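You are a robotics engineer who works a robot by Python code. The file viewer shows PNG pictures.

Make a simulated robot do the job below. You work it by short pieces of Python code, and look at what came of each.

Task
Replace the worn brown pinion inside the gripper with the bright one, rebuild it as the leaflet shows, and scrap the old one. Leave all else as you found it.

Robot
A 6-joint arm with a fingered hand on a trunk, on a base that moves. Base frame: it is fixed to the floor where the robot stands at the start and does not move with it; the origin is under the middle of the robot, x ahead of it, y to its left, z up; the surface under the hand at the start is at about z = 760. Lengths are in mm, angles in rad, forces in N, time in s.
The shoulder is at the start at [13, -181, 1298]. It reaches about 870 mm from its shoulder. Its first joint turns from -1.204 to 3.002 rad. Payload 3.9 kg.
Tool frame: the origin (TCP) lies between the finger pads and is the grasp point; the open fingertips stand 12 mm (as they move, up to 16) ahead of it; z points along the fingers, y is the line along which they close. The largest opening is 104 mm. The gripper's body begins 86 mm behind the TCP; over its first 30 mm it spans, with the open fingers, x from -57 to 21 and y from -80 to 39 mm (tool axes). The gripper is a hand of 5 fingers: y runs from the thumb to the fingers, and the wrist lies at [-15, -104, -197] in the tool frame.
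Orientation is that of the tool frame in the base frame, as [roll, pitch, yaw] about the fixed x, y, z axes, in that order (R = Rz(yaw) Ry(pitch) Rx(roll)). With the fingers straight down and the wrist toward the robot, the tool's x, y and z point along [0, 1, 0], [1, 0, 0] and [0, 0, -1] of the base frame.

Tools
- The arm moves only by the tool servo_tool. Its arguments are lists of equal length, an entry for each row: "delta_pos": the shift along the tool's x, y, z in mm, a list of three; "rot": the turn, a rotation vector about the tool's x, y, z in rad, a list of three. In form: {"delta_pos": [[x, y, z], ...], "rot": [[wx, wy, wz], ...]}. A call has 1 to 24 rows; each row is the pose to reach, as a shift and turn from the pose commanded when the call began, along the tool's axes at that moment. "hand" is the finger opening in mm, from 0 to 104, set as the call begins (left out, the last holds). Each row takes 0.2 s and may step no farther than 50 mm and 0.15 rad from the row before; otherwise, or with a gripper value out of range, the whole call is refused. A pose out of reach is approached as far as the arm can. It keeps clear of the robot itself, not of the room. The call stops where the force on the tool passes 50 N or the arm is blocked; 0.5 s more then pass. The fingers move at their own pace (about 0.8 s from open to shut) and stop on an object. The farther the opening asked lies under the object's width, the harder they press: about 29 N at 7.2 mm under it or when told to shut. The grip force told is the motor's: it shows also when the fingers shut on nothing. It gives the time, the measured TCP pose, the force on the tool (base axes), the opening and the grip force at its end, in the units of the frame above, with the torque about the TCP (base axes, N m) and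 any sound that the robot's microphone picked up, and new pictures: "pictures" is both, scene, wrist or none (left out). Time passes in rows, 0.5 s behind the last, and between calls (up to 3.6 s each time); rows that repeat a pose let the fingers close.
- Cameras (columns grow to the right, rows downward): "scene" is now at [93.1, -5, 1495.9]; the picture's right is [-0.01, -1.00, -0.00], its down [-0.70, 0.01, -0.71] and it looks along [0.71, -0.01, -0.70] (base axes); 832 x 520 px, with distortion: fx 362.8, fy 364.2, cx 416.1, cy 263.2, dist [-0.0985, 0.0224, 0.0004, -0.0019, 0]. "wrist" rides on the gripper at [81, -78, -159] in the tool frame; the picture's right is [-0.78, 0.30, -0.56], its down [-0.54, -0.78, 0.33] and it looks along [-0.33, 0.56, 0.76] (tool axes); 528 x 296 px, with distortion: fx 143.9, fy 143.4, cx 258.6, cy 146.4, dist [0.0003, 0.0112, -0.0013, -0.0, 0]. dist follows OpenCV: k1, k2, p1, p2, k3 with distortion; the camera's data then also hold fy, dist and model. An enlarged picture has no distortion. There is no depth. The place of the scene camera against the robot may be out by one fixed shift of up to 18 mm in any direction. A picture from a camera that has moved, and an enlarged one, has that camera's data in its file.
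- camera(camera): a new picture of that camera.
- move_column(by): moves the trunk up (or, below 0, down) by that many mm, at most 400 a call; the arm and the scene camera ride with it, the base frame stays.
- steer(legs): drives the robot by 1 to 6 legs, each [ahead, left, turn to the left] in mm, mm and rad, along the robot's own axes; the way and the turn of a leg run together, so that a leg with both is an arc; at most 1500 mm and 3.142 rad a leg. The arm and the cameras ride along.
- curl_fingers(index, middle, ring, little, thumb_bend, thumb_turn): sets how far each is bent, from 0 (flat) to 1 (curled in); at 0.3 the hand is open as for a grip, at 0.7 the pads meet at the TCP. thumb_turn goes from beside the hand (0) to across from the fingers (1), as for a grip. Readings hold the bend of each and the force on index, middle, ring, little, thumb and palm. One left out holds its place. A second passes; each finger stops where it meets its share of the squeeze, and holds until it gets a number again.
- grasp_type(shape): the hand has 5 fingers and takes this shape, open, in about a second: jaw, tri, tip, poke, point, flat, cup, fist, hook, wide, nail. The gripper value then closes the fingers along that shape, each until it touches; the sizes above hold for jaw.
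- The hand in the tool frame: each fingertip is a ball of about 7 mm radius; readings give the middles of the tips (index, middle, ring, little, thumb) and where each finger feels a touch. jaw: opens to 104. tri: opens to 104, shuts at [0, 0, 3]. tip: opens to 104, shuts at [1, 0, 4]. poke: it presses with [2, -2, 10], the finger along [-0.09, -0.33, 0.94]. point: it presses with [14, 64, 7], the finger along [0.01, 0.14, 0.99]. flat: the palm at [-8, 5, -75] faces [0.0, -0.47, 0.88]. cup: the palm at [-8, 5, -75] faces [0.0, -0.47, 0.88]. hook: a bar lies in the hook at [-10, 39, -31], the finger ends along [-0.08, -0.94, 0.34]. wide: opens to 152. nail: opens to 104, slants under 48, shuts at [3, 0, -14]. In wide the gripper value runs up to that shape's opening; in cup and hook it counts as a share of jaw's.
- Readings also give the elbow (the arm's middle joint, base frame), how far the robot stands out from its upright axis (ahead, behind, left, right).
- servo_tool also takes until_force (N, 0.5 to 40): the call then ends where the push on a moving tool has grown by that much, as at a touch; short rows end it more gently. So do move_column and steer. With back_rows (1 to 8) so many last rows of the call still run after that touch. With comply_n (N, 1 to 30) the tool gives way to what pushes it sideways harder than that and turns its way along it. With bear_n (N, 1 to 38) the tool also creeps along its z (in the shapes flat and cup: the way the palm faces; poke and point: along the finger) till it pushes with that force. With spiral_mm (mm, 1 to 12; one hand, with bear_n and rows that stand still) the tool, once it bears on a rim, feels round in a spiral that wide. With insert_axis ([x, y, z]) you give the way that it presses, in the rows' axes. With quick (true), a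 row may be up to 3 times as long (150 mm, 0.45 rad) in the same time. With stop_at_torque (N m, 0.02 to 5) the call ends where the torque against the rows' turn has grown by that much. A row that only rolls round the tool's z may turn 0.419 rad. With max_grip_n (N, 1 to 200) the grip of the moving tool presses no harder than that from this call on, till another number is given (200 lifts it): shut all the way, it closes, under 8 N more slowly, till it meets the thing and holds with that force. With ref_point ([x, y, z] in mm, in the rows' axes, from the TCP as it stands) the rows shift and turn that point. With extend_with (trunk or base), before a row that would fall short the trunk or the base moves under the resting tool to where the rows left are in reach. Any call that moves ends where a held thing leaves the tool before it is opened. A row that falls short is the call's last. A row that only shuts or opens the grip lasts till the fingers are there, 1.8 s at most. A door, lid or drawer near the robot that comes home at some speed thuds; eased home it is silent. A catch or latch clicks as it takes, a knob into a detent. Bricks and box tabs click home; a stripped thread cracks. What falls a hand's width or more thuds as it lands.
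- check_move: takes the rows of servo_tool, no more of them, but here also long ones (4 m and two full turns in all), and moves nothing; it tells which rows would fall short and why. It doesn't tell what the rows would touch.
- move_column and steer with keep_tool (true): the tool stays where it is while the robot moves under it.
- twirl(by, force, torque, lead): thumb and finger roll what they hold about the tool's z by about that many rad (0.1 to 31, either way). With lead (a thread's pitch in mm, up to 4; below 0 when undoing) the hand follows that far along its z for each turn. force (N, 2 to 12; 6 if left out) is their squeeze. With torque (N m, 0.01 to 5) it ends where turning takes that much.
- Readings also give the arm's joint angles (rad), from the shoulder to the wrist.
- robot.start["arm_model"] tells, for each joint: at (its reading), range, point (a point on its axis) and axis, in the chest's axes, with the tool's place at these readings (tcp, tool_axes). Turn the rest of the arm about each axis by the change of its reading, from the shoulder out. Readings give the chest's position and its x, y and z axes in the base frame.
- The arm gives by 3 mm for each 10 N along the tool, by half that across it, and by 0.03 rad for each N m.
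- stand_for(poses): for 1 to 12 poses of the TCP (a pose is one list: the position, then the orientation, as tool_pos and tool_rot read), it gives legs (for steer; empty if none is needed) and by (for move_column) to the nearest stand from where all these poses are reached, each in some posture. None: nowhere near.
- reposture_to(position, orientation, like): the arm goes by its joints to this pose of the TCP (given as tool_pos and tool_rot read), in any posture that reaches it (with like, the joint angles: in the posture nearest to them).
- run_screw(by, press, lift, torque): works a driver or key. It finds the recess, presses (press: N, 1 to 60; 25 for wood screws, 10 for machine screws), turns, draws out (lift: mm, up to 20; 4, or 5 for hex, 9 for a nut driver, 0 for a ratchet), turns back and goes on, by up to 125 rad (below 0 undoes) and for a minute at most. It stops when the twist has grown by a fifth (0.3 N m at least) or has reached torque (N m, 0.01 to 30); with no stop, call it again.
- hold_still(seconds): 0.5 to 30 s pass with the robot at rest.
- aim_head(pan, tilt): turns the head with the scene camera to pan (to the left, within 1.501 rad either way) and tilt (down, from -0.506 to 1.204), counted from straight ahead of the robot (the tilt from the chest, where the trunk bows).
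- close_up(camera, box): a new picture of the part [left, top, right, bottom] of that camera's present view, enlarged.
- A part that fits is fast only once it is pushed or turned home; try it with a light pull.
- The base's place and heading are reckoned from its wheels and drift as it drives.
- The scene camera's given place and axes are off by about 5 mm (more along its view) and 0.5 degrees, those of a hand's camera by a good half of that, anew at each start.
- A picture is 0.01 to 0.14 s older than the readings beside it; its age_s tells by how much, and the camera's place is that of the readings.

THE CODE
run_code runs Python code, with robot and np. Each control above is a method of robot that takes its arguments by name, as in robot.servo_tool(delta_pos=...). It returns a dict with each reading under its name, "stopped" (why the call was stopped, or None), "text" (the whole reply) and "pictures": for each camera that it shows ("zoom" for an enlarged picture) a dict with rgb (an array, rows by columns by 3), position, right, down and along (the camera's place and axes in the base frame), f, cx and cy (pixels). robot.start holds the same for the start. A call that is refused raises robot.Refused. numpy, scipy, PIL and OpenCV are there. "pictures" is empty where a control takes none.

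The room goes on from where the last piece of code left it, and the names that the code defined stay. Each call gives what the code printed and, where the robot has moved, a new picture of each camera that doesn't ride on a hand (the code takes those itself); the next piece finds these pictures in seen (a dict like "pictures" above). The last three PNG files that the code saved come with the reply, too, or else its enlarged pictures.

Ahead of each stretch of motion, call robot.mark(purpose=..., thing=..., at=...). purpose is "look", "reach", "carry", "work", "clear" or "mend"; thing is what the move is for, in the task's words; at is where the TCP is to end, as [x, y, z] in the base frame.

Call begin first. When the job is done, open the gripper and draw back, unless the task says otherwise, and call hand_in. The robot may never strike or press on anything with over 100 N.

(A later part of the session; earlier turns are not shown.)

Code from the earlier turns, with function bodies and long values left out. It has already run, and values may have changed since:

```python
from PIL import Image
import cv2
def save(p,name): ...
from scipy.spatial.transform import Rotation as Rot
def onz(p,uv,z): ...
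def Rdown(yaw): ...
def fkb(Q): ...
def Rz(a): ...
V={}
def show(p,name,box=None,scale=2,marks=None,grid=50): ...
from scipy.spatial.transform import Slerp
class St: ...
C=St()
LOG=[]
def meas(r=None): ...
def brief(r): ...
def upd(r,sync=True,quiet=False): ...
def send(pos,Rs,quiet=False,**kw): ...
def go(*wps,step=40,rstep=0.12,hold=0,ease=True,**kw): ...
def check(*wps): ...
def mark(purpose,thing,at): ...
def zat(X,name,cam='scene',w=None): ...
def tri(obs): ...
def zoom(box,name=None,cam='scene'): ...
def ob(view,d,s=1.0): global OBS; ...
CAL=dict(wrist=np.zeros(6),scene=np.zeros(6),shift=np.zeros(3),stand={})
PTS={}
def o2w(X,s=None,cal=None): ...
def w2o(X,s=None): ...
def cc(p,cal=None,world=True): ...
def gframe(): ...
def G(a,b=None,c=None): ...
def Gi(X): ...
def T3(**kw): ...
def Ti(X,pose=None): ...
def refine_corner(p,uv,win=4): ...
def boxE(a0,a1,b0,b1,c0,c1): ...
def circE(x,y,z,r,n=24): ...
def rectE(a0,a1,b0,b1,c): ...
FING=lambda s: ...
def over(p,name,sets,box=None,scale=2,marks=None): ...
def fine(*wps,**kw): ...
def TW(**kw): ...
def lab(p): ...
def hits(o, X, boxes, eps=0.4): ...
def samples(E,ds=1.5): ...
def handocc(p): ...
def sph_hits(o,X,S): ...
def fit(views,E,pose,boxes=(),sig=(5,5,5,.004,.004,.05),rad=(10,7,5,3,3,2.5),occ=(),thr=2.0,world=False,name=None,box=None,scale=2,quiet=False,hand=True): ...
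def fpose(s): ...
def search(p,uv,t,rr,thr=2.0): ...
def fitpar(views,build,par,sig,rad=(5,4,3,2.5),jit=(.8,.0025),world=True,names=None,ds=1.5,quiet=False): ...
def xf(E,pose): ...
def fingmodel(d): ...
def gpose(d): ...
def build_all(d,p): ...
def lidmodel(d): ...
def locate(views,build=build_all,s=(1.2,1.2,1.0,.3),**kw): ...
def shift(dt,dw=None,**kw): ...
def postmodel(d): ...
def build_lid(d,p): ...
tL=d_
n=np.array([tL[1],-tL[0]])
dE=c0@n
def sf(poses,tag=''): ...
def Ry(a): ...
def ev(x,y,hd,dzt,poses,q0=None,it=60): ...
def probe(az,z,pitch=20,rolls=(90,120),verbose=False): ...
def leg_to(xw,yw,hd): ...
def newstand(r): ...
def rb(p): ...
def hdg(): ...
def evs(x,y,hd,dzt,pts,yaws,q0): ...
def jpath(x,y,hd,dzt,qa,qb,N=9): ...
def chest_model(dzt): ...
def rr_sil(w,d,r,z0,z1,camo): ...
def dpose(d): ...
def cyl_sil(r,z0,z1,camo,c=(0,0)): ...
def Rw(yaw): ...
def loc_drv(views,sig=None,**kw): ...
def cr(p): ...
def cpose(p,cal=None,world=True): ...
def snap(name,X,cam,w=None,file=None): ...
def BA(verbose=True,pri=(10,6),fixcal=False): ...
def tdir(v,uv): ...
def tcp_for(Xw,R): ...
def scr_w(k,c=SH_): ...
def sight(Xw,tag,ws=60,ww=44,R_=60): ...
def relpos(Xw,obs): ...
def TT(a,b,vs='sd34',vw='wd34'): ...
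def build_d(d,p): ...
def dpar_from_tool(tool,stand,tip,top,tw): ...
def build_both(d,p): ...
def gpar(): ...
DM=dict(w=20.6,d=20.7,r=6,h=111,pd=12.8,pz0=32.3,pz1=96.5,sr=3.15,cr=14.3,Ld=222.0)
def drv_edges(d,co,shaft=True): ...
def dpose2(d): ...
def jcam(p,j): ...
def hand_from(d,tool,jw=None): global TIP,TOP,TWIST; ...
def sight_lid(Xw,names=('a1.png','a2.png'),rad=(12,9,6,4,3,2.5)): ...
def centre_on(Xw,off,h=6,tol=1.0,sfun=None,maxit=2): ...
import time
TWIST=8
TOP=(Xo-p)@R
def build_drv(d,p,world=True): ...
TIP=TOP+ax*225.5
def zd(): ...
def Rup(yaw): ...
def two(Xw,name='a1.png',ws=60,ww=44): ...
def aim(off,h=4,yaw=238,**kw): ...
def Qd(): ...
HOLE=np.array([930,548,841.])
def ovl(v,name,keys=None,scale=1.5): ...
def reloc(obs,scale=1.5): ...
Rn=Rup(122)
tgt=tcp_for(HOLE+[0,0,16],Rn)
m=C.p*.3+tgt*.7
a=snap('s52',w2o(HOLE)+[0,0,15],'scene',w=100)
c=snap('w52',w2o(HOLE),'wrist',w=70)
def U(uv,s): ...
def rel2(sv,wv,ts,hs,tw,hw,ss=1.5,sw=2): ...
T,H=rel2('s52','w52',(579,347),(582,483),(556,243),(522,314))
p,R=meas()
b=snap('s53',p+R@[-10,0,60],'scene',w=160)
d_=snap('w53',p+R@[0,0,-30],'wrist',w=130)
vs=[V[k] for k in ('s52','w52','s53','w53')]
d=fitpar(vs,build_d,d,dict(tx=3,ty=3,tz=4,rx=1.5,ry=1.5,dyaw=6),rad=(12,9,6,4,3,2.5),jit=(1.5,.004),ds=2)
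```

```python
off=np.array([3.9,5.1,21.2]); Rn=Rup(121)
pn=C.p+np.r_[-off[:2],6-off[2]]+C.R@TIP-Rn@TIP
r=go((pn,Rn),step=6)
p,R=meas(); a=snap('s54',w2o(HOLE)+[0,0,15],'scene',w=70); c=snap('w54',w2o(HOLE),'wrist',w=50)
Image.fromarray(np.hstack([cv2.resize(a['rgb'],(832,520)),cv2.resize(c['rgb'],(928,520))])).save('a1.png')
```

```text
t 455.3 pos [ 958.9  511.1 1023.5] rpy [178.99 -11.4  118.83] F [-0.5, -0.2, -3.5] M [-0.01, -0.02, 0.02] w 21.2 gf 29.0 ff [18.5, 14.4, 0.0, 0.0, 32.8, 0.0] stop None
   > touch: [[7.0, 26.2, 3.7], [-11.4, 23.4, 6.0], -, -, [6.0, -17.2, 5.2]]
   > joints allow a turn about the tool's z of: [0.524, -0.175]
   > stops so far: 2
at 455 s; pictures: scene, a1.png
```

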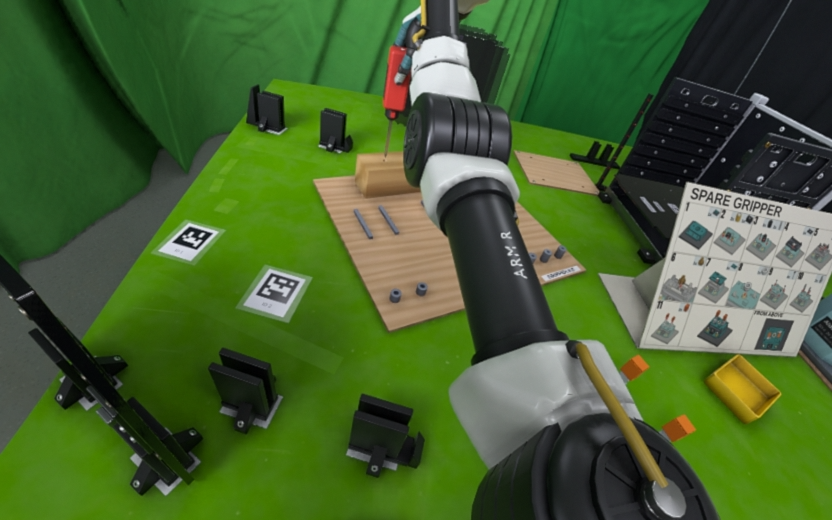

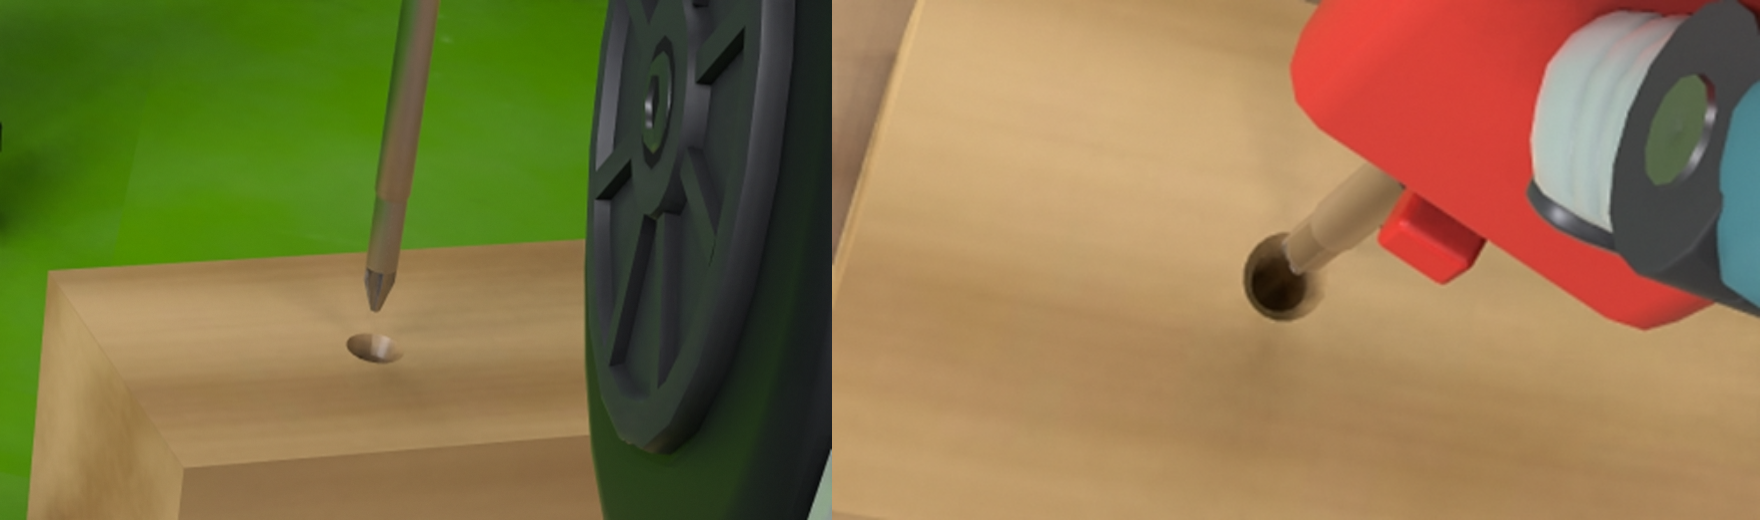

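```python
r=go((C.p+[-.5,-.5,-84],),step=5,ease=False,until_force=5); print(r['stopped']); p,R=meas(); print('tip z',(p+R@TIP)[2])
```

```text
t 459.1 pos [958.1 511.5 949.8] rpy [178.99 -11.52 118.83] F [-0.4, 0.3, -2.2] M [-0.01, 0.0, -0.04] w 21.4 gf 29.3 ff [18.5, 15.3, 0.1, 0.0, 33.6, 0.0] stop stopped in row 17: the force on the tool changed by as much as was asked; the commanded pose now lies on the row's line, as far along as the tool got
   > touch: [[6.6, 26.3, 3.6], [-11.2, 22.4, 4.8], -, -, [6.4, -16.8, 5.4]]
   > joints allow a turn about the tool's z of: [0.873, -0.524]
   > stops so far: 2
   > stopped in row 17: the force on the tool changed by as much as was asked; the commanded pose now lies on the row's line, as far along as the tool got
stopped in row 17: the force on the tool changed by as much as was asked; the commanded pose now lies on the row's line, as far along as the tool got
tip z 773.150866018148
at 459 s; pictures: scene
```

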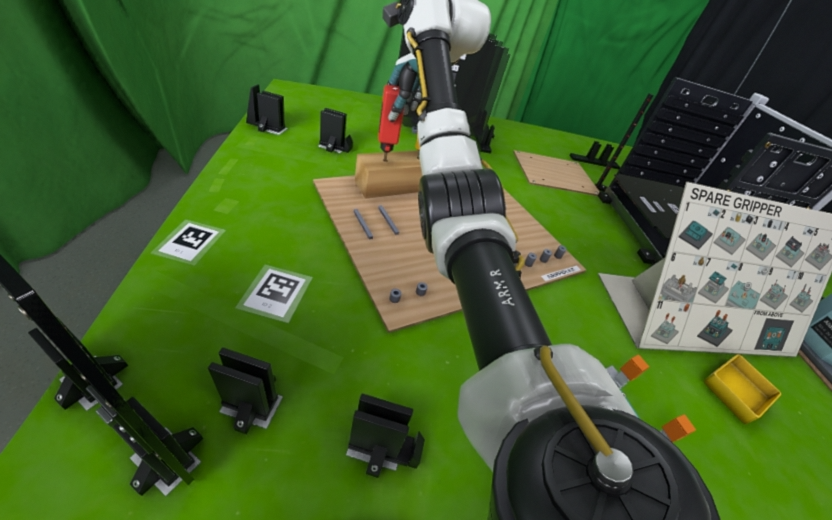

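```python
mark('clear','red driver',C.p+[0,0,85])
r=go((C.p,),hold=2,hand=76)
r=go((C.p+[0,0,85],),step=20)
p,R=meas(); a=snap('s55',w2o(HOLE)+[0,0,90],'scene',w=170); save(a,'a1.png')
print({k:(PTS[k].round(0),Gi(PTS[k]).round(0)) for k in ('bF','bR','r1','d1','d2','pin','h1','brg')}); print(robot.start['arm_model'])
```

```text
t 461.7 pos [957.5 511.4 949.8] rpy [178.99 -11.52 118.83] F [-0.1, -0.2, 0.3] M [0.0, 0.02, 0.01] w 75.4 gf 0.0 ff [0.0, 0.0, 0.0, 0.0, 0.0, 0.0] stop None
   > mean force: [0.02, 0.08, -0.08]
   > joints allow a turn about the tool's z of: [0.873, -0.524]
   > stops so far: 2
t 464.1 pos [ 956.6  509.5 1034.3] rpy [178.99 -11.4  118.83] F [0.2, 0.9, 0.1] M [0.01, -0.02, 0.02] w 75.4 gf 0.1 ff [0.0, 0.0, 0.1, 0.0, 0.0, 0.0] stop None
   > joints allow a turn about the tool's z of: [0.524, -0.175]
   > stops so far: 2
{'bF': (array([563., 400., 768.]), array([-189.,  237.,  -84.])), 'bR': (array([882.,  58., 768.]), array([271., 321., -84.])), 'r1': (array([749., 499., 777.]), array([-172.,  448.,  -75.])), 'd1': (array([627., 413., 784.]), array([-165.,  297.,  -68.])), 'd2': (array([661., 376., 784.]), array([-116.,  306.,  -68.])), 'pin': (array([749., 281., 795.]), array([ 12., 330., -57.])), 'h1': (array([803., 223., 793.]), array([ 90., 344., -59.])), 'brg': (array([465., 112., 864.]), array([ 0., -1., 11.]))}
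{'at': [0.20839, 0.28815, 0.0, 1.96542, 0.25831, -1.5043, 0.10873], 'range': [[-1.15192, 2.96706], [-0.40143, 2.56563], [0.0, 0.0], [0.03491, 2.51327], [-2.86234, 2.86234], [-2.00713, 2.00713], [-3.00197, 3.00197]], 'point': [[39.2, -108.2, 1.4], [39.2, -177.9, 1.5], [58.9, -206.3, -91.5], [134.2, -272.7, -302.4], [231.1, -269.9, -272.4], [406.8, -308.4, -154.3], [440.3, -308.6, -197.9]], 'axis': [[0.0, -1.0, 0.0026], [-0.9783, -0.0005, -0.2074], [0.0, 0.0, 0.0], [-0.059, -0.958, 0.2805], [0.8266, 0.1107, 0.5517], [0.086, -0.9938, 0.0705], [0.6099, -0.0035, -0.7925]], 'slides': [False, False, False, False, False, False, False], 'tcp': [513.2, -294.3, -350.6], 'tool_axes': [[0.0, 1.0, -0.0043], [0.9999, 0.0, 0.0101], [0.0101, -0.0043, -0.9999]]}
at 464 s; pictures: scene, a1.png
```

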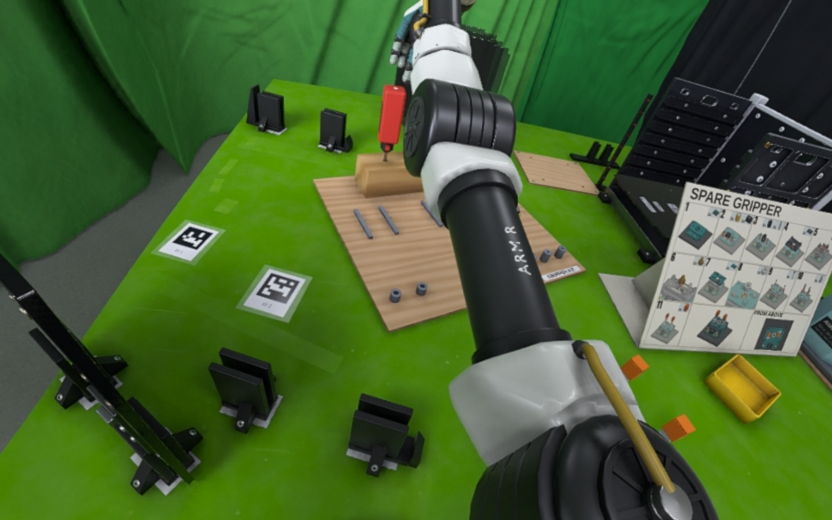

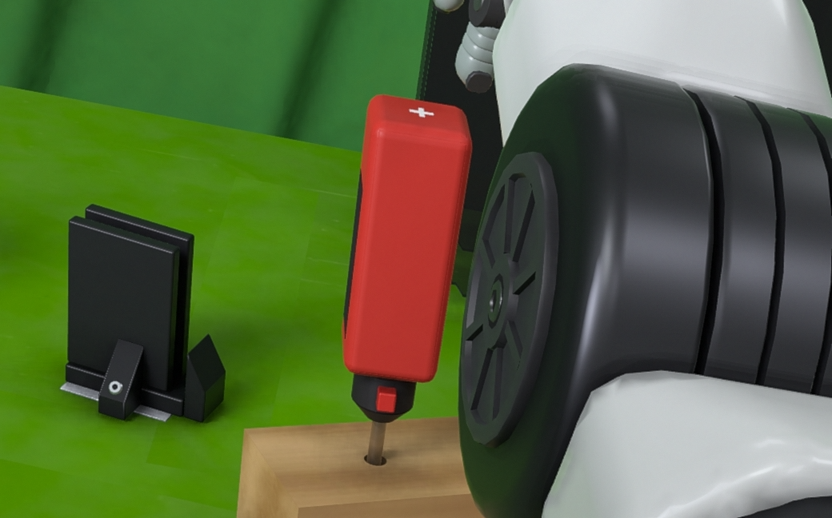

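```python
c=snap('w56',w2o([815,455,777]),'wrist',w=130); ovl(c,'a1.png',scale=2)
a=snap('s56',w2o([800,490,777]),'scene',w=139); ovl(a,'a2.png')
```

```text
at 464 s; pictures: a1.png, a2.png
```

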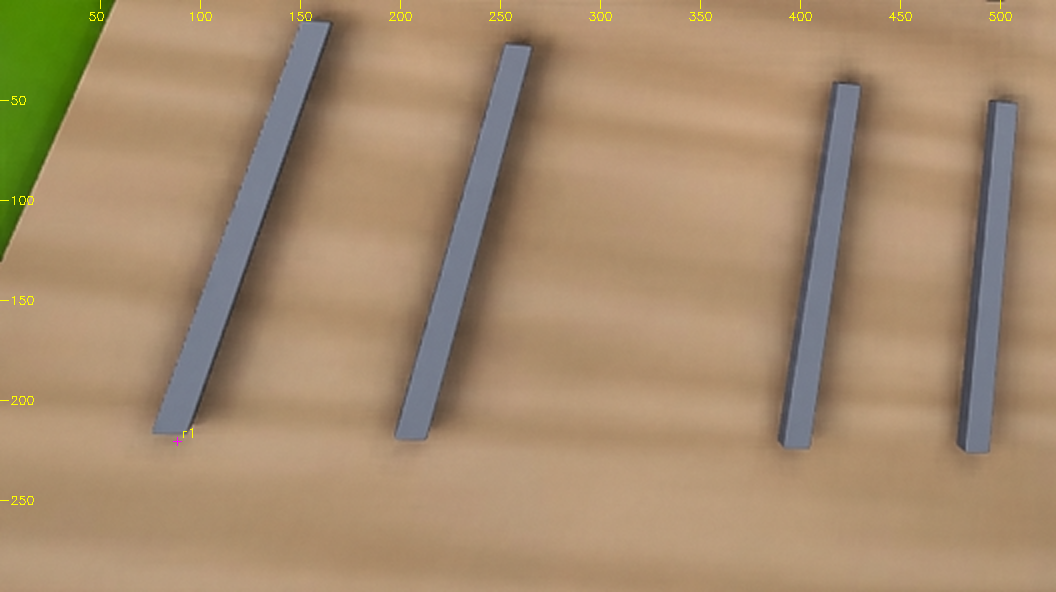

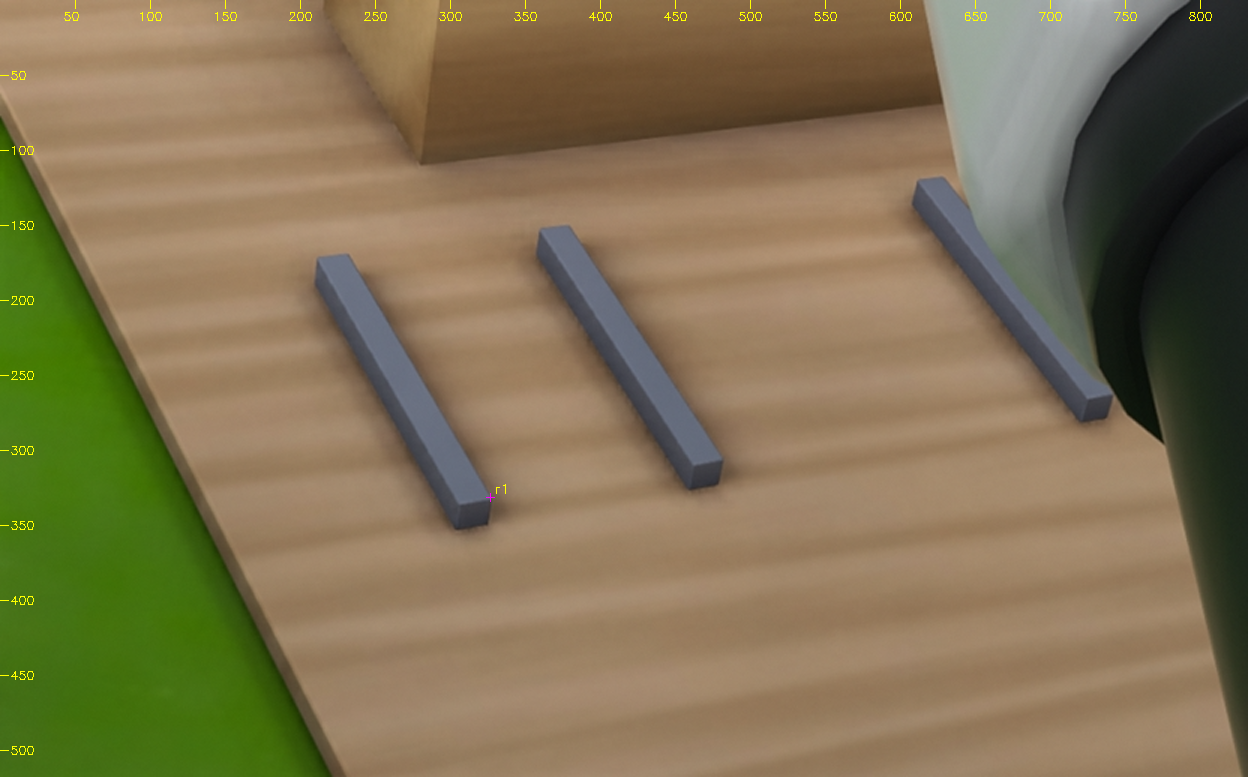

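```python
q=cc(V['w56']); RL=[]
for near,far in (((171,433),(316,22)),((411,439),(518,45)),((797,447),(847,84)),((978,452),(1004,102))):
    A_=onz(q,U(near,2),776.5); B_=onz(q,U(far,2),776.5); RL.append((A_,B_)); print(A_.round(1),B_.round(1),np.linalg.norm(B_-A_).round(1),np.degrees(np.arctan2(*(B_-A_)[1::-1])).round(1))
q=cc(V['s56'])
for near,far in (((474,500),(333,256)),((707,462),(555,227))):
    print(onz(q,U(near,1.5),776.5).round(1),onz(q,U(far,1.5),776.5).round(1))
RC1=np.mean(RL[:2],(0,1)); RC2=np.mean(RL[2:],(0,1)); print(RC1,RC2)
print([ (l['trunk travel left (down, up)'],l['chest position'],l['robot x, y, heading']) for l in LOG[-1:]], V['s56']['position'])
print({k:(v['position'].round(0),v['stand']) for k,v in list(V.items())[:6]})
```

```text
[749.1 501.8 776.5] [813.8 562.8 776.5] 88.9 43.4
[787.1 461.1 776.5] [851.9 522.4 776.5] 89.2 43.4
[858.  385.5 776.5] [922.3 447.  776.5] 88.9 43.7
[896.2 344.4 776.5] [960.4 406.4 776.5] 89.3 44.0
[747.4 502.3 776.5] [812.5 562.9 776.5]
[785.2 461.3 776.5] [850.9 522.1 776.5]
[800.46 512.02 776.5 ] [909.2  395.82 776.5 ]
[([-151.0, 307.0], [133.5, 262.9, 1038.5], [113.2, 228.3, 1.185])] [ 263.   351.7 1227.7]
{'g0': (array([  93.,   -5., 1496.]), 0), 'g0b': (array([  93.,   -5., 1496.]), 0), 'h0': (array([  93.,   -5., 1496.]), 0), 'd0': (array([  93.,   -5., 1496.]), 0), 's0': (array([  93.,   -5., 1496.]), 0), 'hand0': (array([  93.,   -5., 1496.]), 0)}
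at 464 s; pictures: none, as the robot has not moved
```

```python
def segd(p0,p1,q0,q1):
    t=np.linspace(0,1,25)[:,None]; A_=p0+t*(p1-p0); d=q1-q0; s=np.clip((A_-q0)@d/(d@d),0,1); return np.linalg.norm(A_-q0-s[:,None]*d,axis=1).min()
def evv(x,y,hd,dzt,poses,look,q0):
    h=np.radians(hd); c,Rc_=chest_model(dzt); Rw_=Rz(h)@Rc_; cw=np.array([x,y,0])+Rz(h)@c
    Q,err,marg,sv,el=ev(x,y,hd,dzt,poses,q0,it=40); p,R,ax,pt=fkb(Q); P_=cw+pt@Rw_.T
    vis=[]
    for i,X in enumerate(look):
        X=np.array(X,float); b=np.arctan2(X[1]-y,X[0]-x); pan=np.clip(b-h,-1.3,1.3)
        cam=cw+Rw_@(np.array([55,0,199])+65*np.array([np.cos(pan),np.sin(pan),0]))
        a=P_[i]; vis.append(min(segd(cam,X,a[0],a[1])-85,segd(cam,X,a[1],a[2])-70,segd(cam,X,a[2],a[3])-65,segd(cam,X,a[3],a[4])-50,segd(cam,X,a[4],a[5])-55))
    return Q,err,marg,sv,np.array(vis),P_[:,2]
poses=[((465,113,850),122.7),((465,113,905),122.7),((784,497,781),124),((784,497,850),124),((749,281,790),125)]
look=[(465,113,850),(465,113,850),(784,497,777),(784,497,777),(749,281,785)]
res=[]
for gap in (215,240):
 for v in range(100,421,40):
  for hd in range(0,61,10):
   for dzt in (-50,-100,-150):
    xy=n*(dE-gap)+tL*v
    Q,err,marg,sv,vis,el=evv(xy[0],xy[1],hd,dzt,poses,look,np.array([.3,.6,0,1.6,.4,-1.4,0]))
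    if err.max()<.5: res.append((gap,v,hd,dzt,marg.min(),sv.min(),vis[0],vis[2],vis[4],el[:,2].min()))
res=np.array(res); print(len(res))
if len(res): print(np.round(res[np.argsort(-res[:,5])][:25],2))
```

```text
0
at 464 s; pictures: none, as the robot has not moved
```

```python
res=[]
for gap,dzs in ((170,(-250,)),(200,(-250,)),(215,(-100,-150,-200,-250))):
 for v in range(60,461,40):
  for hd in range(-10,71,10):
   for dzt in dzs:
    xy=n*(dE-gap)+tL*v
    Q,err,marg,sv,vis,el=evv(xy[0],xy[1],hd,dzt,poses,look,np.array([.3,.6,0,1.6,.4,-1.4,0]))
    res.append((gap,v,hd,dzt,err[:2].max(),err[2:].max(),marg.min(),sv.min(),vis[0],vis[2],vis[4],el[:,2].min()))
res=np.array(res); ok=res[res[:,4:6].max(1)<.5]; print(len(ok))
np.set_printoptions(linewidth=160,suppress=True)
print(np.round(ok[np.argsort(-ok[:,7])][:25],2)); print(np.round(res[np.argsort(res[:,4:6].max(1))][:12],2))
```

```text
0
[]
[[ 200.    420.      0.   -250.      7.34   16.29    0.04    0.     78.17    2.16   31.45  900.75]
 [ 200.    460.      0.   -250.      7.5    17.71    0.11    0.     83.24    4.02   28.32  926.08]
 [ 200.    380.      0.   -250.      2.18   22.63    0.      0.     74.53    5.69   29.65  884.36]
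 [ 215.    300.     10.   -200.     20.73   23.03    0.      2.92   43.2     0.9    26.92  897.45]
 [ 215.    420.      0.   -250.      0.     28.02    0.05    5.22   80.75    6.66   25.32  922.46]
 [ 170.    460.      0.   -250.     28.07    0.      0.1     2.18   81.89    5.81   40.3   885.77]
 [ 170.    380.      0.   -250.     25.04   28.08    0.      2.44   65.62   13.35   30.33  855.6 ]
 [ 170.    420.      0.   -250.     28.99    0.      0.03    3.91   73.31    4.78   37.36  867.9 ]
 [ 215.    460.      0.   -250.      0.     29.28    0.11    3.64   85.25    7.76   23.32  947.15]
 [ 215.    380.      0.   -250.      0.     32.55    0.     15.23   74.71   11.28   27.27  895.86]
 [ 215.    300.     10.   -250.     34.46    2.25    0.      0.     62.22  -11.02   26.41  845.62]
 [ 215.    340.     10.   -200.     36.02   21.79    0.06    1.44   44.65   -0.08   33.65  905.95]]
at 464 s; pictures: none, as the robot has not moved
```

```python
pG=[((465,113,850),122.7),((465,113,905),122.7),((749,281,785),125),((749,281,830),125),((564,187,765),112)]
lG=[(465,113,850),(465,113,850),(749,281,785),(749,281,785),(564,187,770)]
pR=[((792,504,781),128),((792,504,850),128)]; lR=[(792,504,777)]*2
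q0=np.array([.3,.6,0,1.6,.4,-1.4,0])
for dzt in (-30,-70,-110):
 for v in (260,300,340):
  xy=n*(dE-228)+tL*v
  for hd in (0,8,16):
    Q,err,marg,sv,vis,el=evv(xy[0],xy[1],hd,dzt,pG,lG,q0); print(dzt,v,hd,'G',err.round(0),marg.round(2),sv.round(0),vis.round(0),el[:,2].min().round(0))
  for hd in (30,40,50):
    Q,err,marg,sv,vis,el=evv(xy[0],xy[1],hd,dzt,pR,lR,q0); print('          ',hd,'R',err.round(0),marg.round(2),sv.round(0),vis.round(0))
```

```text
-30 260 0 G [ 0.  0. 62. 44.  0.] [0.38 0.31 0.16 0.15 0.17] [81. 70. 13. 17. 97.] [32. 46. 29. 21.  9.] 941.0
-30 260 8 G [ 0.  0. 35. 20.  0.] [0.42 0.3  0.18 0.21 0.31] [73. 60.  1.  2. 98.] [33. 54. 18.  9. 10.] 943.0
-30 260 16 G [ 0.  0. 17.  0.  0.] [0.33 0.21 0.08 0.21 0.46] [61. 45. 13.  0. 97.] [34. 55.  8.  5. 11.] 944.0
           30 R [78. 53.] [0.04 0.05] [14. 12.] [16. -0.]
           40 R [50. 25.] [0.37 0.22] [22.  4.] [11. -5.]
           50 R [27.  2.] [0.37 0.2 ] [18.  0.] [11. -6.]
-30 300 0 G [ 0.  0. 63. 48.  0.] [0.52 0.36 0.21 0.21 0.26] [83. 72.  3.  6. 99.] [39. 61. 27. 19. 14.] 945.0
-30 300 8 G [ 0.  0. 43. 26.  0.] [0.46 0.35 0.12 0.15 0.41] [73. 60.  8.  6. 99.] [40. 62. 17. 12. 15.] 955.0
-30 300 16 G [ 0.  0. 22.  6.  0.] [0.38 0.26 0.04 0.13 0.57] [58. 35. 19.  9. 96.] [41. 63.  9.  9. 16.] 949.0
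           30 R [72. 49.] [0.02 0.03] [17. 15.] [13. -0.]
           40 R [46. 23.] [0.37 0.37] [19. 18.] [15. -0.]
           50 R [24.  0.] [0.37 0.34] [16. 12.] [8. 1.]
-30 340 0 G [ 0.  0. 69. 51.  0.] [0.57 0.43 0.16 0.18 0.35] [85. 75.  4.  2. 98.] [46. 69. 31. 18. 20.] 956.0
-30 340 8 G [ 0.  0. 50. 34.  0.] [0.53 0.41 0.06 0.08 0.51] [73. 60. 16. 14. 97.] [46. 70. 17. 15. 21.] 960.0
-30 340 16 G [ 0.  1. 29. 14.  0.] [0.45 0.35 0.4  0.35 0.68] [53.  0. 19. 13. 94.] [47. 63. 26. 15. 21.] 957.0
           30 R [67. 45.] [0.16 0.  ] [ 4. 19.] [17.  1.]
           40 R [45. 22.] [0.37 0.37] [17. 16.] [19.  2.]
           50 R [23.  0.] [0.37 0.4 ] [14. 16.] [7. 5.]
-70 260 0 G [ 0.  0. 40. 27.  0.] [0.34 0.17 0.14 0.09 0.14] [ 71.  60.  19.   9. 101.] [34. 45. 25.  8. 10.] 902.0
-70 260 8 G [ 0.  0. 17.  4.  0.] [0.31 0.21 0.22 0.27 0.29] [ 61.  49.   3.   8. 100.] [36. 58. 13.  5. 12.] 905.0
-70 260 16 G [0. 0. 0. 0. 0.] [0.22 0.11 0.41 0.41 0.47] [47. 29. 25. 52. 97.] [37. 60. 17. 19. 13.] 903.0
           30 R [57. 36.] [0.05 0.07] [12.  9.] [11. -3.]
           40 R [30. 11.] [0.34 0.02] [18. 16.] [13. -0.]
           50 R [7. 0.] [0.32 0.66] [12. 45.] [0. 7.]
-70 300 0 G [ 0.  0. 45. 32.  0.] [0.4  0.24 0.21 0.2  0.25] [ 73.  62.   7.  11. 103.] [41. 65. 26. 16. 18.] 907.0
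-70 300 8 G [ 0.  0. 22. 10.  0.] [0.35 0.25 0.16 0.09 0.41] [ 61.  49.   5.  11. 101.] [43. 67. 13. 10. 19.] 913.0
-70 300 16 G [ 0. 10.  2.  0.  0.] [0.27 0.18 0.22 0.48 0.6 ] [38.  7.  0. 42. 96.] [44. 62. 11. 18. 20.] 908.0
           30 R [52. 32.] [0.03 0.04] [16. 13.] [ 8. -0.]
           40 R [27.  7.] [0.37 0.08] [18. 12.] [15.  1.]
           50 R [3. 0.] [0.26 0.72] [ 4. 49.] [-3. 14.]
-70 340 0 G [ 0.  0. 47. 35.  0.] [0.47 0.34 0.19 0.22 0.35] [ 76.  66.   1.   2. 104.] [49. 74. 24. 16. 23.] 920.0
-70 340 8 G [ 0.  0. 30. 17.  0.] [0.42 0.32 0.09 0.12 0.52] [ 61.  47.  13.  10. 101.] [50. 75. 14. 14. 24.] 918.0
-70 340 16 G [ 0. 31.  9.  0.  0.] [0.35 0.26 0.3  0.46 0.71] [13.  3.  7. 24. 95.] [51. 59. 16. 16. 25.] 918.0
           30 R [49. 30.] [0.   0.03] [20. 16.] [5. 3.]
           40 R [25.  6.] [0.37 0.3 ] [16.  9.] [13.  2.]
           50 R [2. 0.] [0.24 0.74] [ 0. 48.] [-2. 20.]
-110 260 0 G [ 0.  0. 21. 10.  0.] [0.21 0.03 0.   0.04 0.11] [ 60.  51.  18.  14. 100.] [38. 42.  9.  4. 12.] 865.0
-110 260 8 G [0. 0. 0. 0. 0.] [0.2  0.12 0.27 0.26 0.28] [50. 39. 16. 44. 97.] [39. 62. 13. 12. 13.] 869.0
-110 260 16 G [0. 3. 0. 0. 0.] [0.11 0.03 0.41 0.41 0.48] [29.  0. 60. 72. 91.] [41. 62. 25. 25. 15.] 862.0
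           30 R [37. 20.] [0.07 0.12] [9. 4.] [ 5. -4.]
           40 R [12.  0.] [0.01 0.45] [17. 27.] [-8. -4.]
           50 R [0. 0.] [0.64 0.78] [44. 63.] [17. 18.]
-110 300 0 G [ 0.  0. 26. 15.  0.] [0.28 0.12 0.2  0.19 0.23] [ 62.  53.  14.  18. 102.] [44. 67. 21. 10. 19.] 870.0
-110 300 8 G [0. 0. 4. 0. 0.] [0.25 0.17 0.27 0.33 0.41] [49. 38.  7. 32. 98.] [46. 72. 13. 11. 20.] 872.0
-110 300 16 G [10. 27.  0.  0.  0.] [0.19 0.1  0.48 0.49 0.62] [ 7.  2. 51. 65. 90.] [40. 57. 30. 27. 22.] 869.0
           30 R [33. 17.] [0.04 0.1 ] [14.  7.] [3. 1.]
           40 R [8. 0.] [0.29 0.55] [ 9. 35.] [3. 4.]
           50 R [0. 0.] [0.7  0.84] [47. 64.] [25. 26.]
-110 340 0 G [ 0.  0. 31. 22.  0.] [0.37 0.25 0.23 0.26 0.34] [ 66.  57.   3.   6. 104.] [51. 79. 20. 14. 26.] 887.0
-110 340 8 G [ 0.  0. 11.  1.  0.] [0.31 0.24 0.13 0.22 0.53] [47. 33.  8.  0. 98.] [53. 80. 13. 12. 28.] 877.0
-110 340 16 G [40. 54.  0.  0.  0.] [0.26 0.2  0.55 0.56 0.69] [ 5. 10. 37. 54. 89.] [30. 58. 28. 25. 29.] 882.0
           30 R [31. 15.] [0.03 0.09] [17. 10.] [2. 6.]
           40 R [6. 0.] [0.3  0.59] [ 9. 37.] [4. 7.]
           50 R [0. 0.] [0.72 0.84] [46. 62.] [31. 34.]
at 464 s; pictures: none, as the robot has not moved
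```

```python
f0=robot.camera(camera='scene')['pictures']['scene']; f0['stand']=C.stand; f0['cam']='scene'; f0['pid']='s'+str(np.round(f0['position'],1).tolist()); f0['tool']=meas(); q=cc(f0)
for nm,base,top in (('A',[(347,457),(407,470),(423,455),(372,478)],[(357,408),(361,395),(415,405),(411,423)]),('B',[(220,410),(277,428),(283,395),(238,433)],[(208,368),(220,348),(268,361),(259,388)])):
    B_=np.array([onz(q,u,760) for u in base]); print(nm,'base',B_.round(0).tolist())
    for z in (850,870,903): print('  top',z,np.array([onz(q,u,z) for u in top]).round(0)[:,:2].tolist())
print('plate feet',[onz(q,u,760).round(0).tolist() for u in ((135,490),(200,465),(55,400),(125,365))])
show(f0,'a1.png',(0,240,460,520),scale=2.5)
```

```text
A base [[372.0, 386.0, 760.0], [383.0, 312.0, 760.0], [407.0, 298.0, 760.0], [360.0, 349.0, 760.0]]
  top 850 [[395.0, 389.0], [410.0, 391.0], [421.0, 331.0], [400.0, 330.0]]
  top 870 [[386.0, 387.0], [401.0, 389.0], [411.0, 332.0], [391.0, 331.0]]
  top 903 [[372.0, 384.0], [385.0, 385.0], [395.0, 334.0], [377.0, 333.0]]
B base [[366.0, 554.0, 760.0], [373.0, 479.0, 760.0], [414.0, 494.0, 760.0], [350.0, 518.0, 760.0]]
  top 850 [[374.0, 555.0], [400.0, 559.0], [407.0, 502.0], [376.0, 494.0]]
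  top 870 [[367.0, 544.0], [391.0, 548.0], [398.0, 494.0], [368.0, 486.0]]
  top 903 [[354.0, 526.0], [377.0, 530.0], [383.0, 481.0], [356.0, 474.0]]
plate feet [[258.0, 582.0, 760.0], [304.0, 536.0, 760.0], [300.0, 737.0, 760.0], [368.0, 701.0, 760.0]]
at 464 s; pictures: a1.png
```

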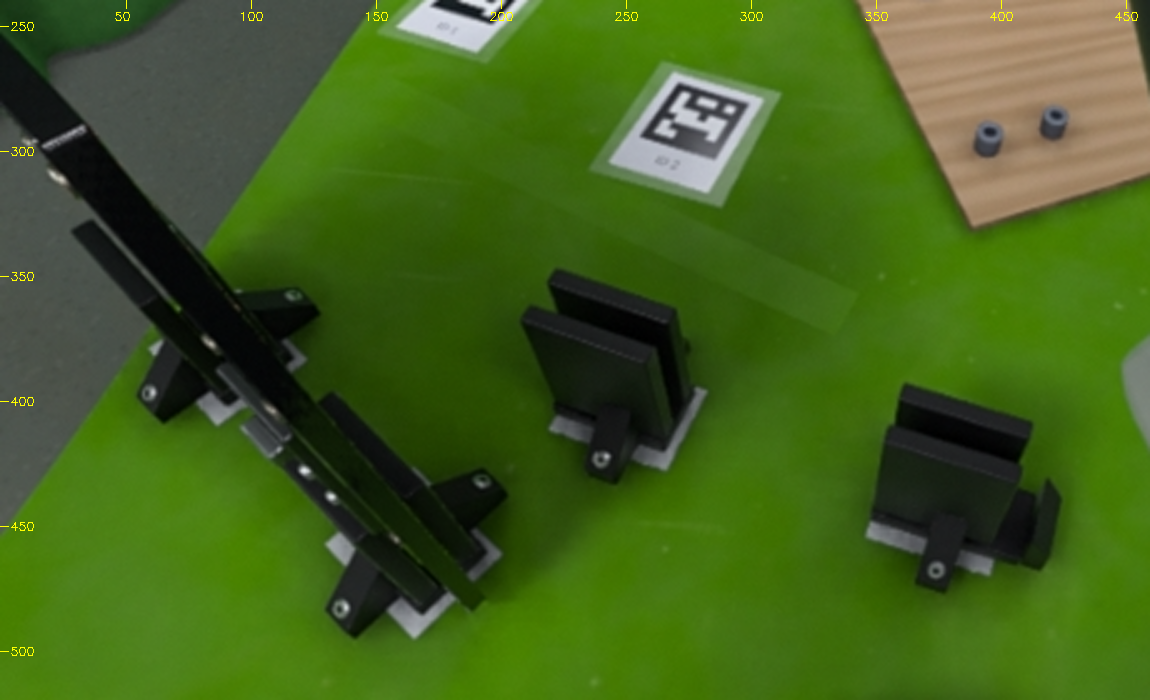

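```python
def boxpts(c,hx,hy,z0,z1,ang=0,st=12):
    g=np.array([(x,y,z) for x in np.linspace(-hx,hx,max(2,int(2*hx/st)+1)) for y in np.linspace(-hy,hy,max(2,int(2*hy/st)+1)) for z in np.linspace(z0,z1,max(2,int((z1-z0)/30)+1))])
    return g@Rz(np.radians(ang)).T+[c[0],c[1],0]
OBST={'A':boxpts((385,350),20,45,760,900,8),'B':boxpts((385,520),20,40,760,900,8),'plate':boxpts((305,640),8,115,760,1060,-19),
      'grip':boxpts(G(0,-15,0),70,62,760,875,-57.3),'table':np.array([np.r_[n*(dE+u)+tL*v,760] for u in range(0,300,30) for v in range(-500,620,25)]),
      'drv':boxpts((930,548),25,25,760,997),'ydrv':boxpts((987,487),14,14,760,967),'leaf':np.array([np.array([872,28,1015.])*(1-t)+np.array([720,-25,760.])*t+s*np.array([.35,-.94,0]) for t in np.linspace(0,1,10) for s in range(0,300,30)])}
def clear_(x,y,hd,dzt,Q,hand=True):
    h=np.radians(hd); c,Rc_=chest_model(dzt); Rw_=Rz(h)@Rc_; cw=np.array([x,y,0])+Rz(h)@c
    p,R,ax,pt=fkb(np.atleast_2d(Q)); P_=cw+pt@Rw_.T; T_=cw+p@Rw_.T; out={}
    for a,t in zip(P_,T_):
        caps=[(a[1],a[2],68),(a[2],a[3],65),(a[3],a[4],52),(a[4],a[5],55)]+([(a[5],t+[0,0,50],65)] if hand else [])
        for k,O in OBST.items():
            for q0_,q1_,rad in caps:
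                d=q1_-q0_; s=np.clip((O-q0_)@d/(d@d),0,1); out[k]=min(out.get(k,1e9),np.linalg.norm(O-q0_-s[:,None]*d,axis=1).min()-rad)
    return {k:int(v) for k,v in out.items() if v<90}
def sweep(a,b,dzt,Q,N=9):
    out={}
    for t in np.linspace(0,1,N):
        x,y,hd=np.array(a)*(1-t)+np.array(b)*t
        for k,v in clear_(x,y,hd,dzt,Q).items(): out[k]=min(out.get(k,999),v)
    return out
def rpose(pr,yaw,dzt,q0):
    Q,err,marg,sv,el=ev(0,0,0,dzt,[(pr,yaw)],q0); return Q[0],err[0],marg[0],el[0]
Gxy=n*(dE-230)+tL*260; Oxy=n*(dE-250)+tL*200; print(Gxy,Oxy)
for dzt in (-110,-60):
  for pr,yw in (((520,-330,1000),95),((560,-300,1000),100),((560,-380,1010),85),((600,-250,980),105),((620,-300,1000),100)):
    Q,e,m,el=rpose(pr,yw,dzt,q0); print(dzt,pr,yw,Q.round(2),round(e,1),round(m,2),el.round(0),sweep((*Oxy,70),(*Gxy,8),dzt,Q))
```

```text
[ 15.38 279.2 ] [ 15.38 215.95]
-110 (520, -330, 1000) 95 [ 0.65  0.52  0.    2.02  0.6  -1.88  0.18] 0.0 0.13 [ 213. -347.  959.] {'A': -7, 'grip': 16}
-110 (560, -300, 1000) 100 [ 0.77  0.33  0.    1.86  0.47 -1.89 -0.  ] 0.0 0.12 [ 255. -292.  964.] {'A': -4, 'B': 64, 'grip': 20}
-110 (560, -380, 1010) 85 [ 0.78  0.5   0.    1.79  0.47 -1.82  0.17] 0.0 0.18 [ 241. -343.  982.] {'A': 14, 'grip': 38}
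-110 (600, -250, 980) 105 [ 0.84  0.15  0.    1.7   0.32 -1.82 -0.15] 0.0 0.19 [ 279. -232.  967.] {'A': 0, 'B': 40, 'plate': 34, 'grip': 26}
-110 (620, -300, 1000) 100 [ 0.92  0.25  0.    1.57  0.36 -1.78 -0.12] 0.0 0.23 [ 292. -265.  994.] {'A': 26, 'B': 54, 'plate': 70, 'grip': 51}
-60 (520, -330, 1000) 95 [ 0.52  0.48  0.    1.97  0.53 -1.75  0.12] 0.0 0.26 [ 184. -335.  989.] {'A': 26, 'grip': 45}
-60 (560, -300, 1000) 100 [ 0.64  0.31  0.    1.81  0.43 -1.75 -0.04] 0.0 0.25 [ 226. -285.  994.] {'A': 26, 'grip': 51}
-60 (560, -380, 1010) 85 [ 0.65  0.48  0.    1.74  0.43 -1.69  0.14] 0.0 0.32 [ 215. -335. 1012.] {'A': 44, 'grip': 69}
-60 (600, -250, 980) 105 [ 0.72  0.14  0.    1.63  0.3  -1.68 -0.18] 0.0 0.33 [ 253. -229. 1001.] {'A': 35, 'B': 76, 'plate': 39, 'grip': 62}
-60 (620, -300, 1000) 100 [ 0.81  0.24  0.    1.51  0.34 -1.65 -0.14] 0.0 0.36 [ 268. -261. 1026.] {'A': 58, 'plate': 68, 'grip': 83}
at 464 s; pictures: none, as the robot has not moved
```

```python
pG=[((465,113,850),122.7),((465,113,900),122.7),((749,281,785),125),((749,281,830),125),((646,229,768),122.7),((644,395,790),130)]
lG=[(465,113,850),(465,113,850),(749,281,785),(749,281,785),(646,229,765),(644,395,785)]
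res=[]; t0=time.time()
for gap in (225,):
 for v in range(-420,341,40):
  for hd in range(0,101,10):
   for dzt in (30,-40,-100):
    xy=n*(dE-gap)+tL*v
    Q,err,marg,sv,vis,el=evv(xy[0],xy[1],hd,dzt,pG,lG,np.array([.3,.6,0,1.6,.4,-1.4,0]))
    if err[:5].max()<.5: res.append((gap,v,hd,dzt,marg[:2].min(),marg[2:5].min(),sv[:2].min(),sv[2:4].min(),err[5],vis[0],vis[2],vis[4],el[:,2].min()))
res=np.array(res); print(len(res),time.time()-t0)
print(np.round(res[np.argsort(-np.minimum(res[:,6],res[:,7]))][:30],2))
```

```text
70 18.746501922607422
[[ 225.   -300.     90.    -40.      0.15    0.72   76.12   75.95    2.18  -38.52  -19.79  -27.07  932.72]
 [ 225.   -220.     90.     30.      0.27    0.78   75.29   77.87    0.    -50.59  -12.98  -27.59 1008.57]
 [ 225.   -340.     90.   -100.      0.09    0.62   74.86   79.52    0.    -30.02  -21.8   -32.55  881.64]
 [ 225.   -180.     80.     30.      0.12    0.66   74.1    77.41    0.    -42.97  -13.17  -26.72 1011.8 ]
 [ 225.   -260.    100.     30.      0.3     0.91   72.6    72.51    0.    -50.75  -11.32  -26.28 1007.74]
 [ 225.   -380.    100.   -100.      0.03    0.59   73.66   71.29    3.04  -31.47  -16.74  -24.21  868.72]
 [ 225.   -140.     70.     30.      0.01    0.55   72.23   70.23    0.    -35.58  -11.96  -25.41 1008.52]
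 [ 225.   -340.    100.    -40.      0.19    0.75   74.3    70.14   11.33  -30.61  -16.35  -23.08  924.49]
 [ 225.   -140.     80.     30.      0.21    0.73   69.5    80.27    0.    -34.77   -6.33  -24.18 1014.48]
 [ 225.   -180.     90.     30.      0.22    0.85   69.09   79.46    0.    -42.4    -5.83  -25.15 1020.5 ]
 [ 225.   -100.     70.     30.      0.13    0.62   68.84   78.13    0.    -27.48   -5.6   -21.09 1007.11]
 [ 225.    -60.     60.     30.      0.08    0.52   68.26   73.44    0.    -20.44   -3.74  -17.47 1005.56]
 [ 225.   -260.     90.    -40.      0.18    0.76   67.95   88.08    0.    -47.02   -9.48  -21.2   932.41]
 [ 225.   -300.     90.   -100.      0.11    0.58   65.77   85.86    0.    -35.93  -10.66  -24.31  875.6 ]
 [ 225.   -220.    100.     30.      0.21    0.92   64.91   74.58    0.    -50.39   -5.48  -23.63 1024.89]
 [ 225.   -300.    100.    -40.      0.18    0.74   64.19   74.56    0.    -38.37   -5.67  -18.2   924.69]
 [ 225.   -100.     80.     30.      0.14    0.81   63.59   79.64    0.    -26.61   -3.42  -19.82 1023.76]
 [ 225.    -60.     70.     30.      0.13    0.7    63.59   79.28    0.    -19.4    -1.68  -16.4  1011.29]
 [ 225.    -20.     60.     30.      0.13    0.6    63.14   76.99    0.    -13.18    0.58  -12.25 1005.57]
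 [ 225.     20.     50.     30.      0.14    0.51   62.9    72.53    0.     -7.59    3.29   -7.57 1005.8 ]
 [ 225.   -140.     90.     30.      0.14    0.9    62.1    77.39    0.    -34.1    -4.56  -22.89 1042.58]
 [ 225.    -20.     50.     30.      0.06    0.43   68.08   60.36    0.    -14.03   -2.31  -13.33 1008.92]
 [ 225.   -260.     90.     30.      0.22    0.69   81.27   60.06   14.47  -49.88  -19.    -32.37 1003.42]
 [ 225.   -380.     90.   -100.      0.09    0.64   84.15   59.85   27.29  -22.93  -29.8   -40.44  889.57]
 [ 225.   -220.     90.    -40.      0.12    0.76   59.78   84.21    0.    -51.03   -2.2   -16.09  932.19]
 [ 225.   -180.     80.    -40.      0.04    0.72   59.12   97.64    0.    -43.25   -4.67  -17.4   944.34]
 [ 225.   -300.    100.     30.      0.41    0.7    80.34   57.84   18.11  -42.    -18.3   -30.56  998.72]
 [ 225.   -180.    100.     30.      0.14    0.77   57.32   67.32    0.    -41.94   -5.02  -23.9  1052.31]
 [ 225.   -260.     90.   -100.      0.11    0.57   57.02   78.7     0.    -43.44    1.04  -15.78  871.69]
 [ 225.   -220.     80.     30.      0.06    0.6    78.46   56.49   13.07  -50.67  -19.67  -32.12 1013.64]]
at 464 s; pictures: none, as the robot has not moved
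```

```python
Oxy=n*(dE-250)+tL*190; Gxy=n*(dE-230)+tL*280; GH=4
Q,e,m,el=rpose((570,-380,1015),85,-50,q0); print(Q.round(2),e,m,sweep((*Oxy,70),(*Gxy,GH),-50,Q))
mark('reach','lid of the gripper',G(0,0,0))
r=robot.steer(legs=[leg_to(*Oxy,70)]); upd(r); newstand(r)
if not r['stopped']:
    r=robot.move_column(by=200,keep_tool=True); upd(r); print(r['trunk travel left (down, up)'],r['joint angles'])
pt=rb([570,-380,1015]); Rt_=Rdown(hdg()+85)
sl=Slerp([0,1],Rot.from_matrix([C.R,Rt_])); Dw=Rz(CAL['stand'][C.stand][2])
ps=[(o2w(C.p*(1-t)+pt*t),Dw@sl(t).as_matrix()) for t in np.linspace(0,1,7)]
Q,err,marg,sv,el=ev(*Oxy,70,-50,ps,np.array(r['joint angles'])); print(err.round(1),marg.round(2),sv.round(0),clear_(*Oxy,70,-50,Q))
```

```text
[ 0.67  0.45  0.    1.68  0.4  -1.67  0.12] 1.288290252078438e-13 0.34140953509668326 {'A': 56, 'grip': 81}
t 465.8 pos [ 883.4  488.5 1034.8] rpy [178.93 -11.52 118.6 ] F [0.2, 0.5, -0.1] M [0.04, -0.01, -0.02] w 75.4 gf 0.1 ff [0.0, 0.1, 0.1, 0.0, 0.1, 0.0] stop None
   > stops so far: 2
stand 10 (36.2, 209.5, 1.178) [-17.72  -1.97   0.04]
t 469.4 pos [ 883.9  487.3 1033.7] rpy [178.93 -11.52 118.6 ] F [-0.6, -0.3, 0.3] M [-0.04, -0.03, 0.0] w 75.4 gf 0.0 ff [0.1, 0.0, 0.0, 0.1, 0.0, 0.0] stop None
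   > stops so far: 2
[-351.0, 107.0] [1.274, 0.735, 0.0, 0.482, 0.379, -1.126, 0.073]
[1.7 0.  0.  0.  0.  0.  0. ] [0.23 0.73 0.64 0.57 0.49 0.42 0.34] [ 0. 46. 62. 70. 76. 80. 83.] {'A': 56, 'drv': 35}
at 469 s; pictures: scene
```

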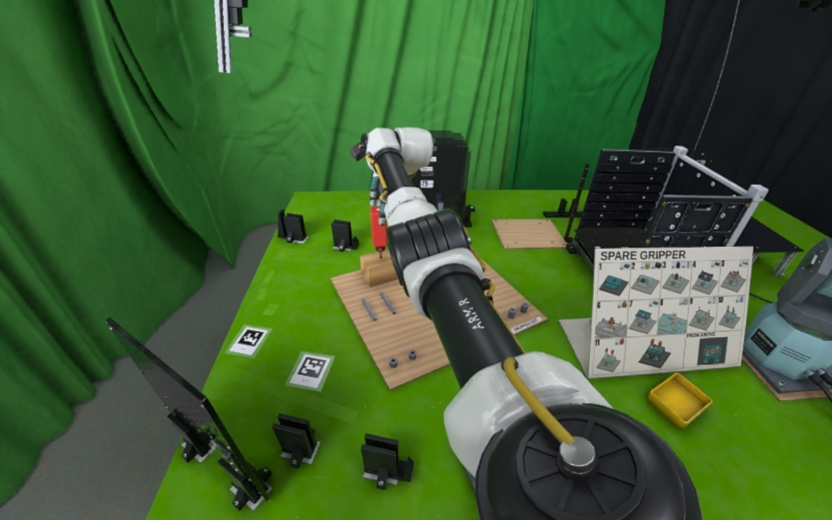

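```python
r=go((pt,Rt_),step=35,rstep=.12); print(r['joint angles'])
L=leg_to(*Gxy,GH); print(L)
x0,y0,h0=r['robot x, y, heading']
for t in (.25,.5,.75,1):
    ph=L[2]*t; M=np.array([[np.sin(ph),-(1-np.cos(ph))],[1-np.cos(ph),np.sin(ph)]])/L[2]; w=o2w(np.r_[np.array([x0,y0])+Rz(h0)[:2,:2]@M@L[:2],0]); print(w.round(0),dE-n@w[:2],clear_(w[0],w[1],np.degrees(h0+ph+CAL['stand'][C.stand][2]),-50,np.array(r['joint angles'])))
```

```text
t 472.6 pos [ 607.2  593.8 1018.1] rpy [-179.85    0.    152.23] F [0.3, -1.4, 0.1] M [-0.01, 0.01, -0.01] w 75.4 gf 0.0 ff [0.0, 0.0, 0.0, 0.1, 0.0, 0.0] stop None
   > joints allow a turn about the tool's z of: [1.745, -1.396]
   > stops so far: 2
[0.686, 0.433, 0.0, 1.684, 0.377, -1.688, 0.113]
[49.417765829911424, 82.68537787397206, -1.1471608529778556]
[  6. 228.   0.] 254.70569724802186 {'A': 86}
[  0. 251.   0.] 252.93816282725913 {'grip': 83}
[  1. 275.   0.] 244.47241825132375 {}
[  9. 298.   0.] 230.0 {}
at 473 s; pictures: scene
```

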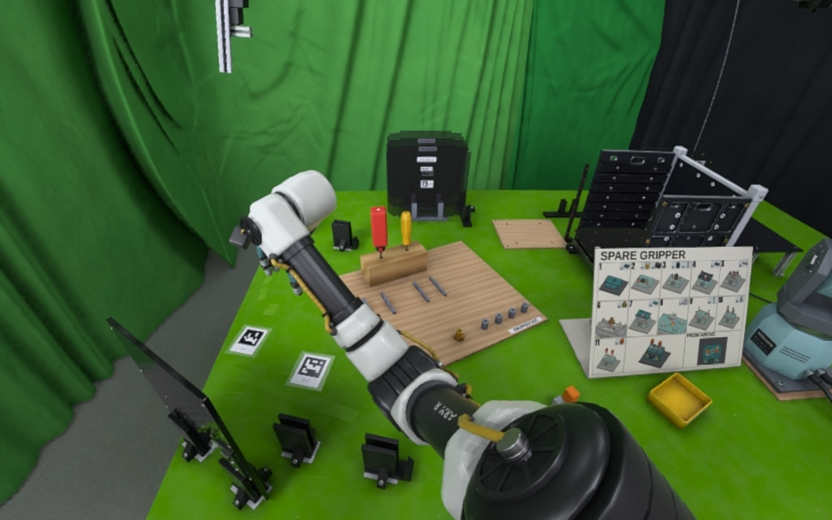

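```python
r=robot.steer(legs=[L]); upd(r); newstand(r)
r=robot.aim_head(pan=-0.2,tilt=0.8); upd(r,quiet=True)
a=snap('s57',w2o(G(0,0,0)),'scene',w=139); ovl(a,'a1.png')
b=snap('s58',w2o([780,260,785]),'scene',w=139); ovl(b,'a2.png')
c=snap('w57',w2o(G(0,0,0)),'wrist',w=130); ovl(c,'a3.png',scale=2)
```

```text
t 475.8 pos [ 623.7  -42.9 1017.1] rpy [-179.91    0.     88.06] F [0.7, 0.0, 0.2] M [0.04, 0.01, 0.01] w 75.4 gf 0.1 ff [0.0, 0.0, 0.1, 0.0, 0.1, 0.0] stop None
   > stops so far: 2
stand 11 (32.1, 300.2, 0.058) [-21.25  -2.2    0.04]
at 477 s; pictures: scene, a1.png, a2.png, a3.png
```

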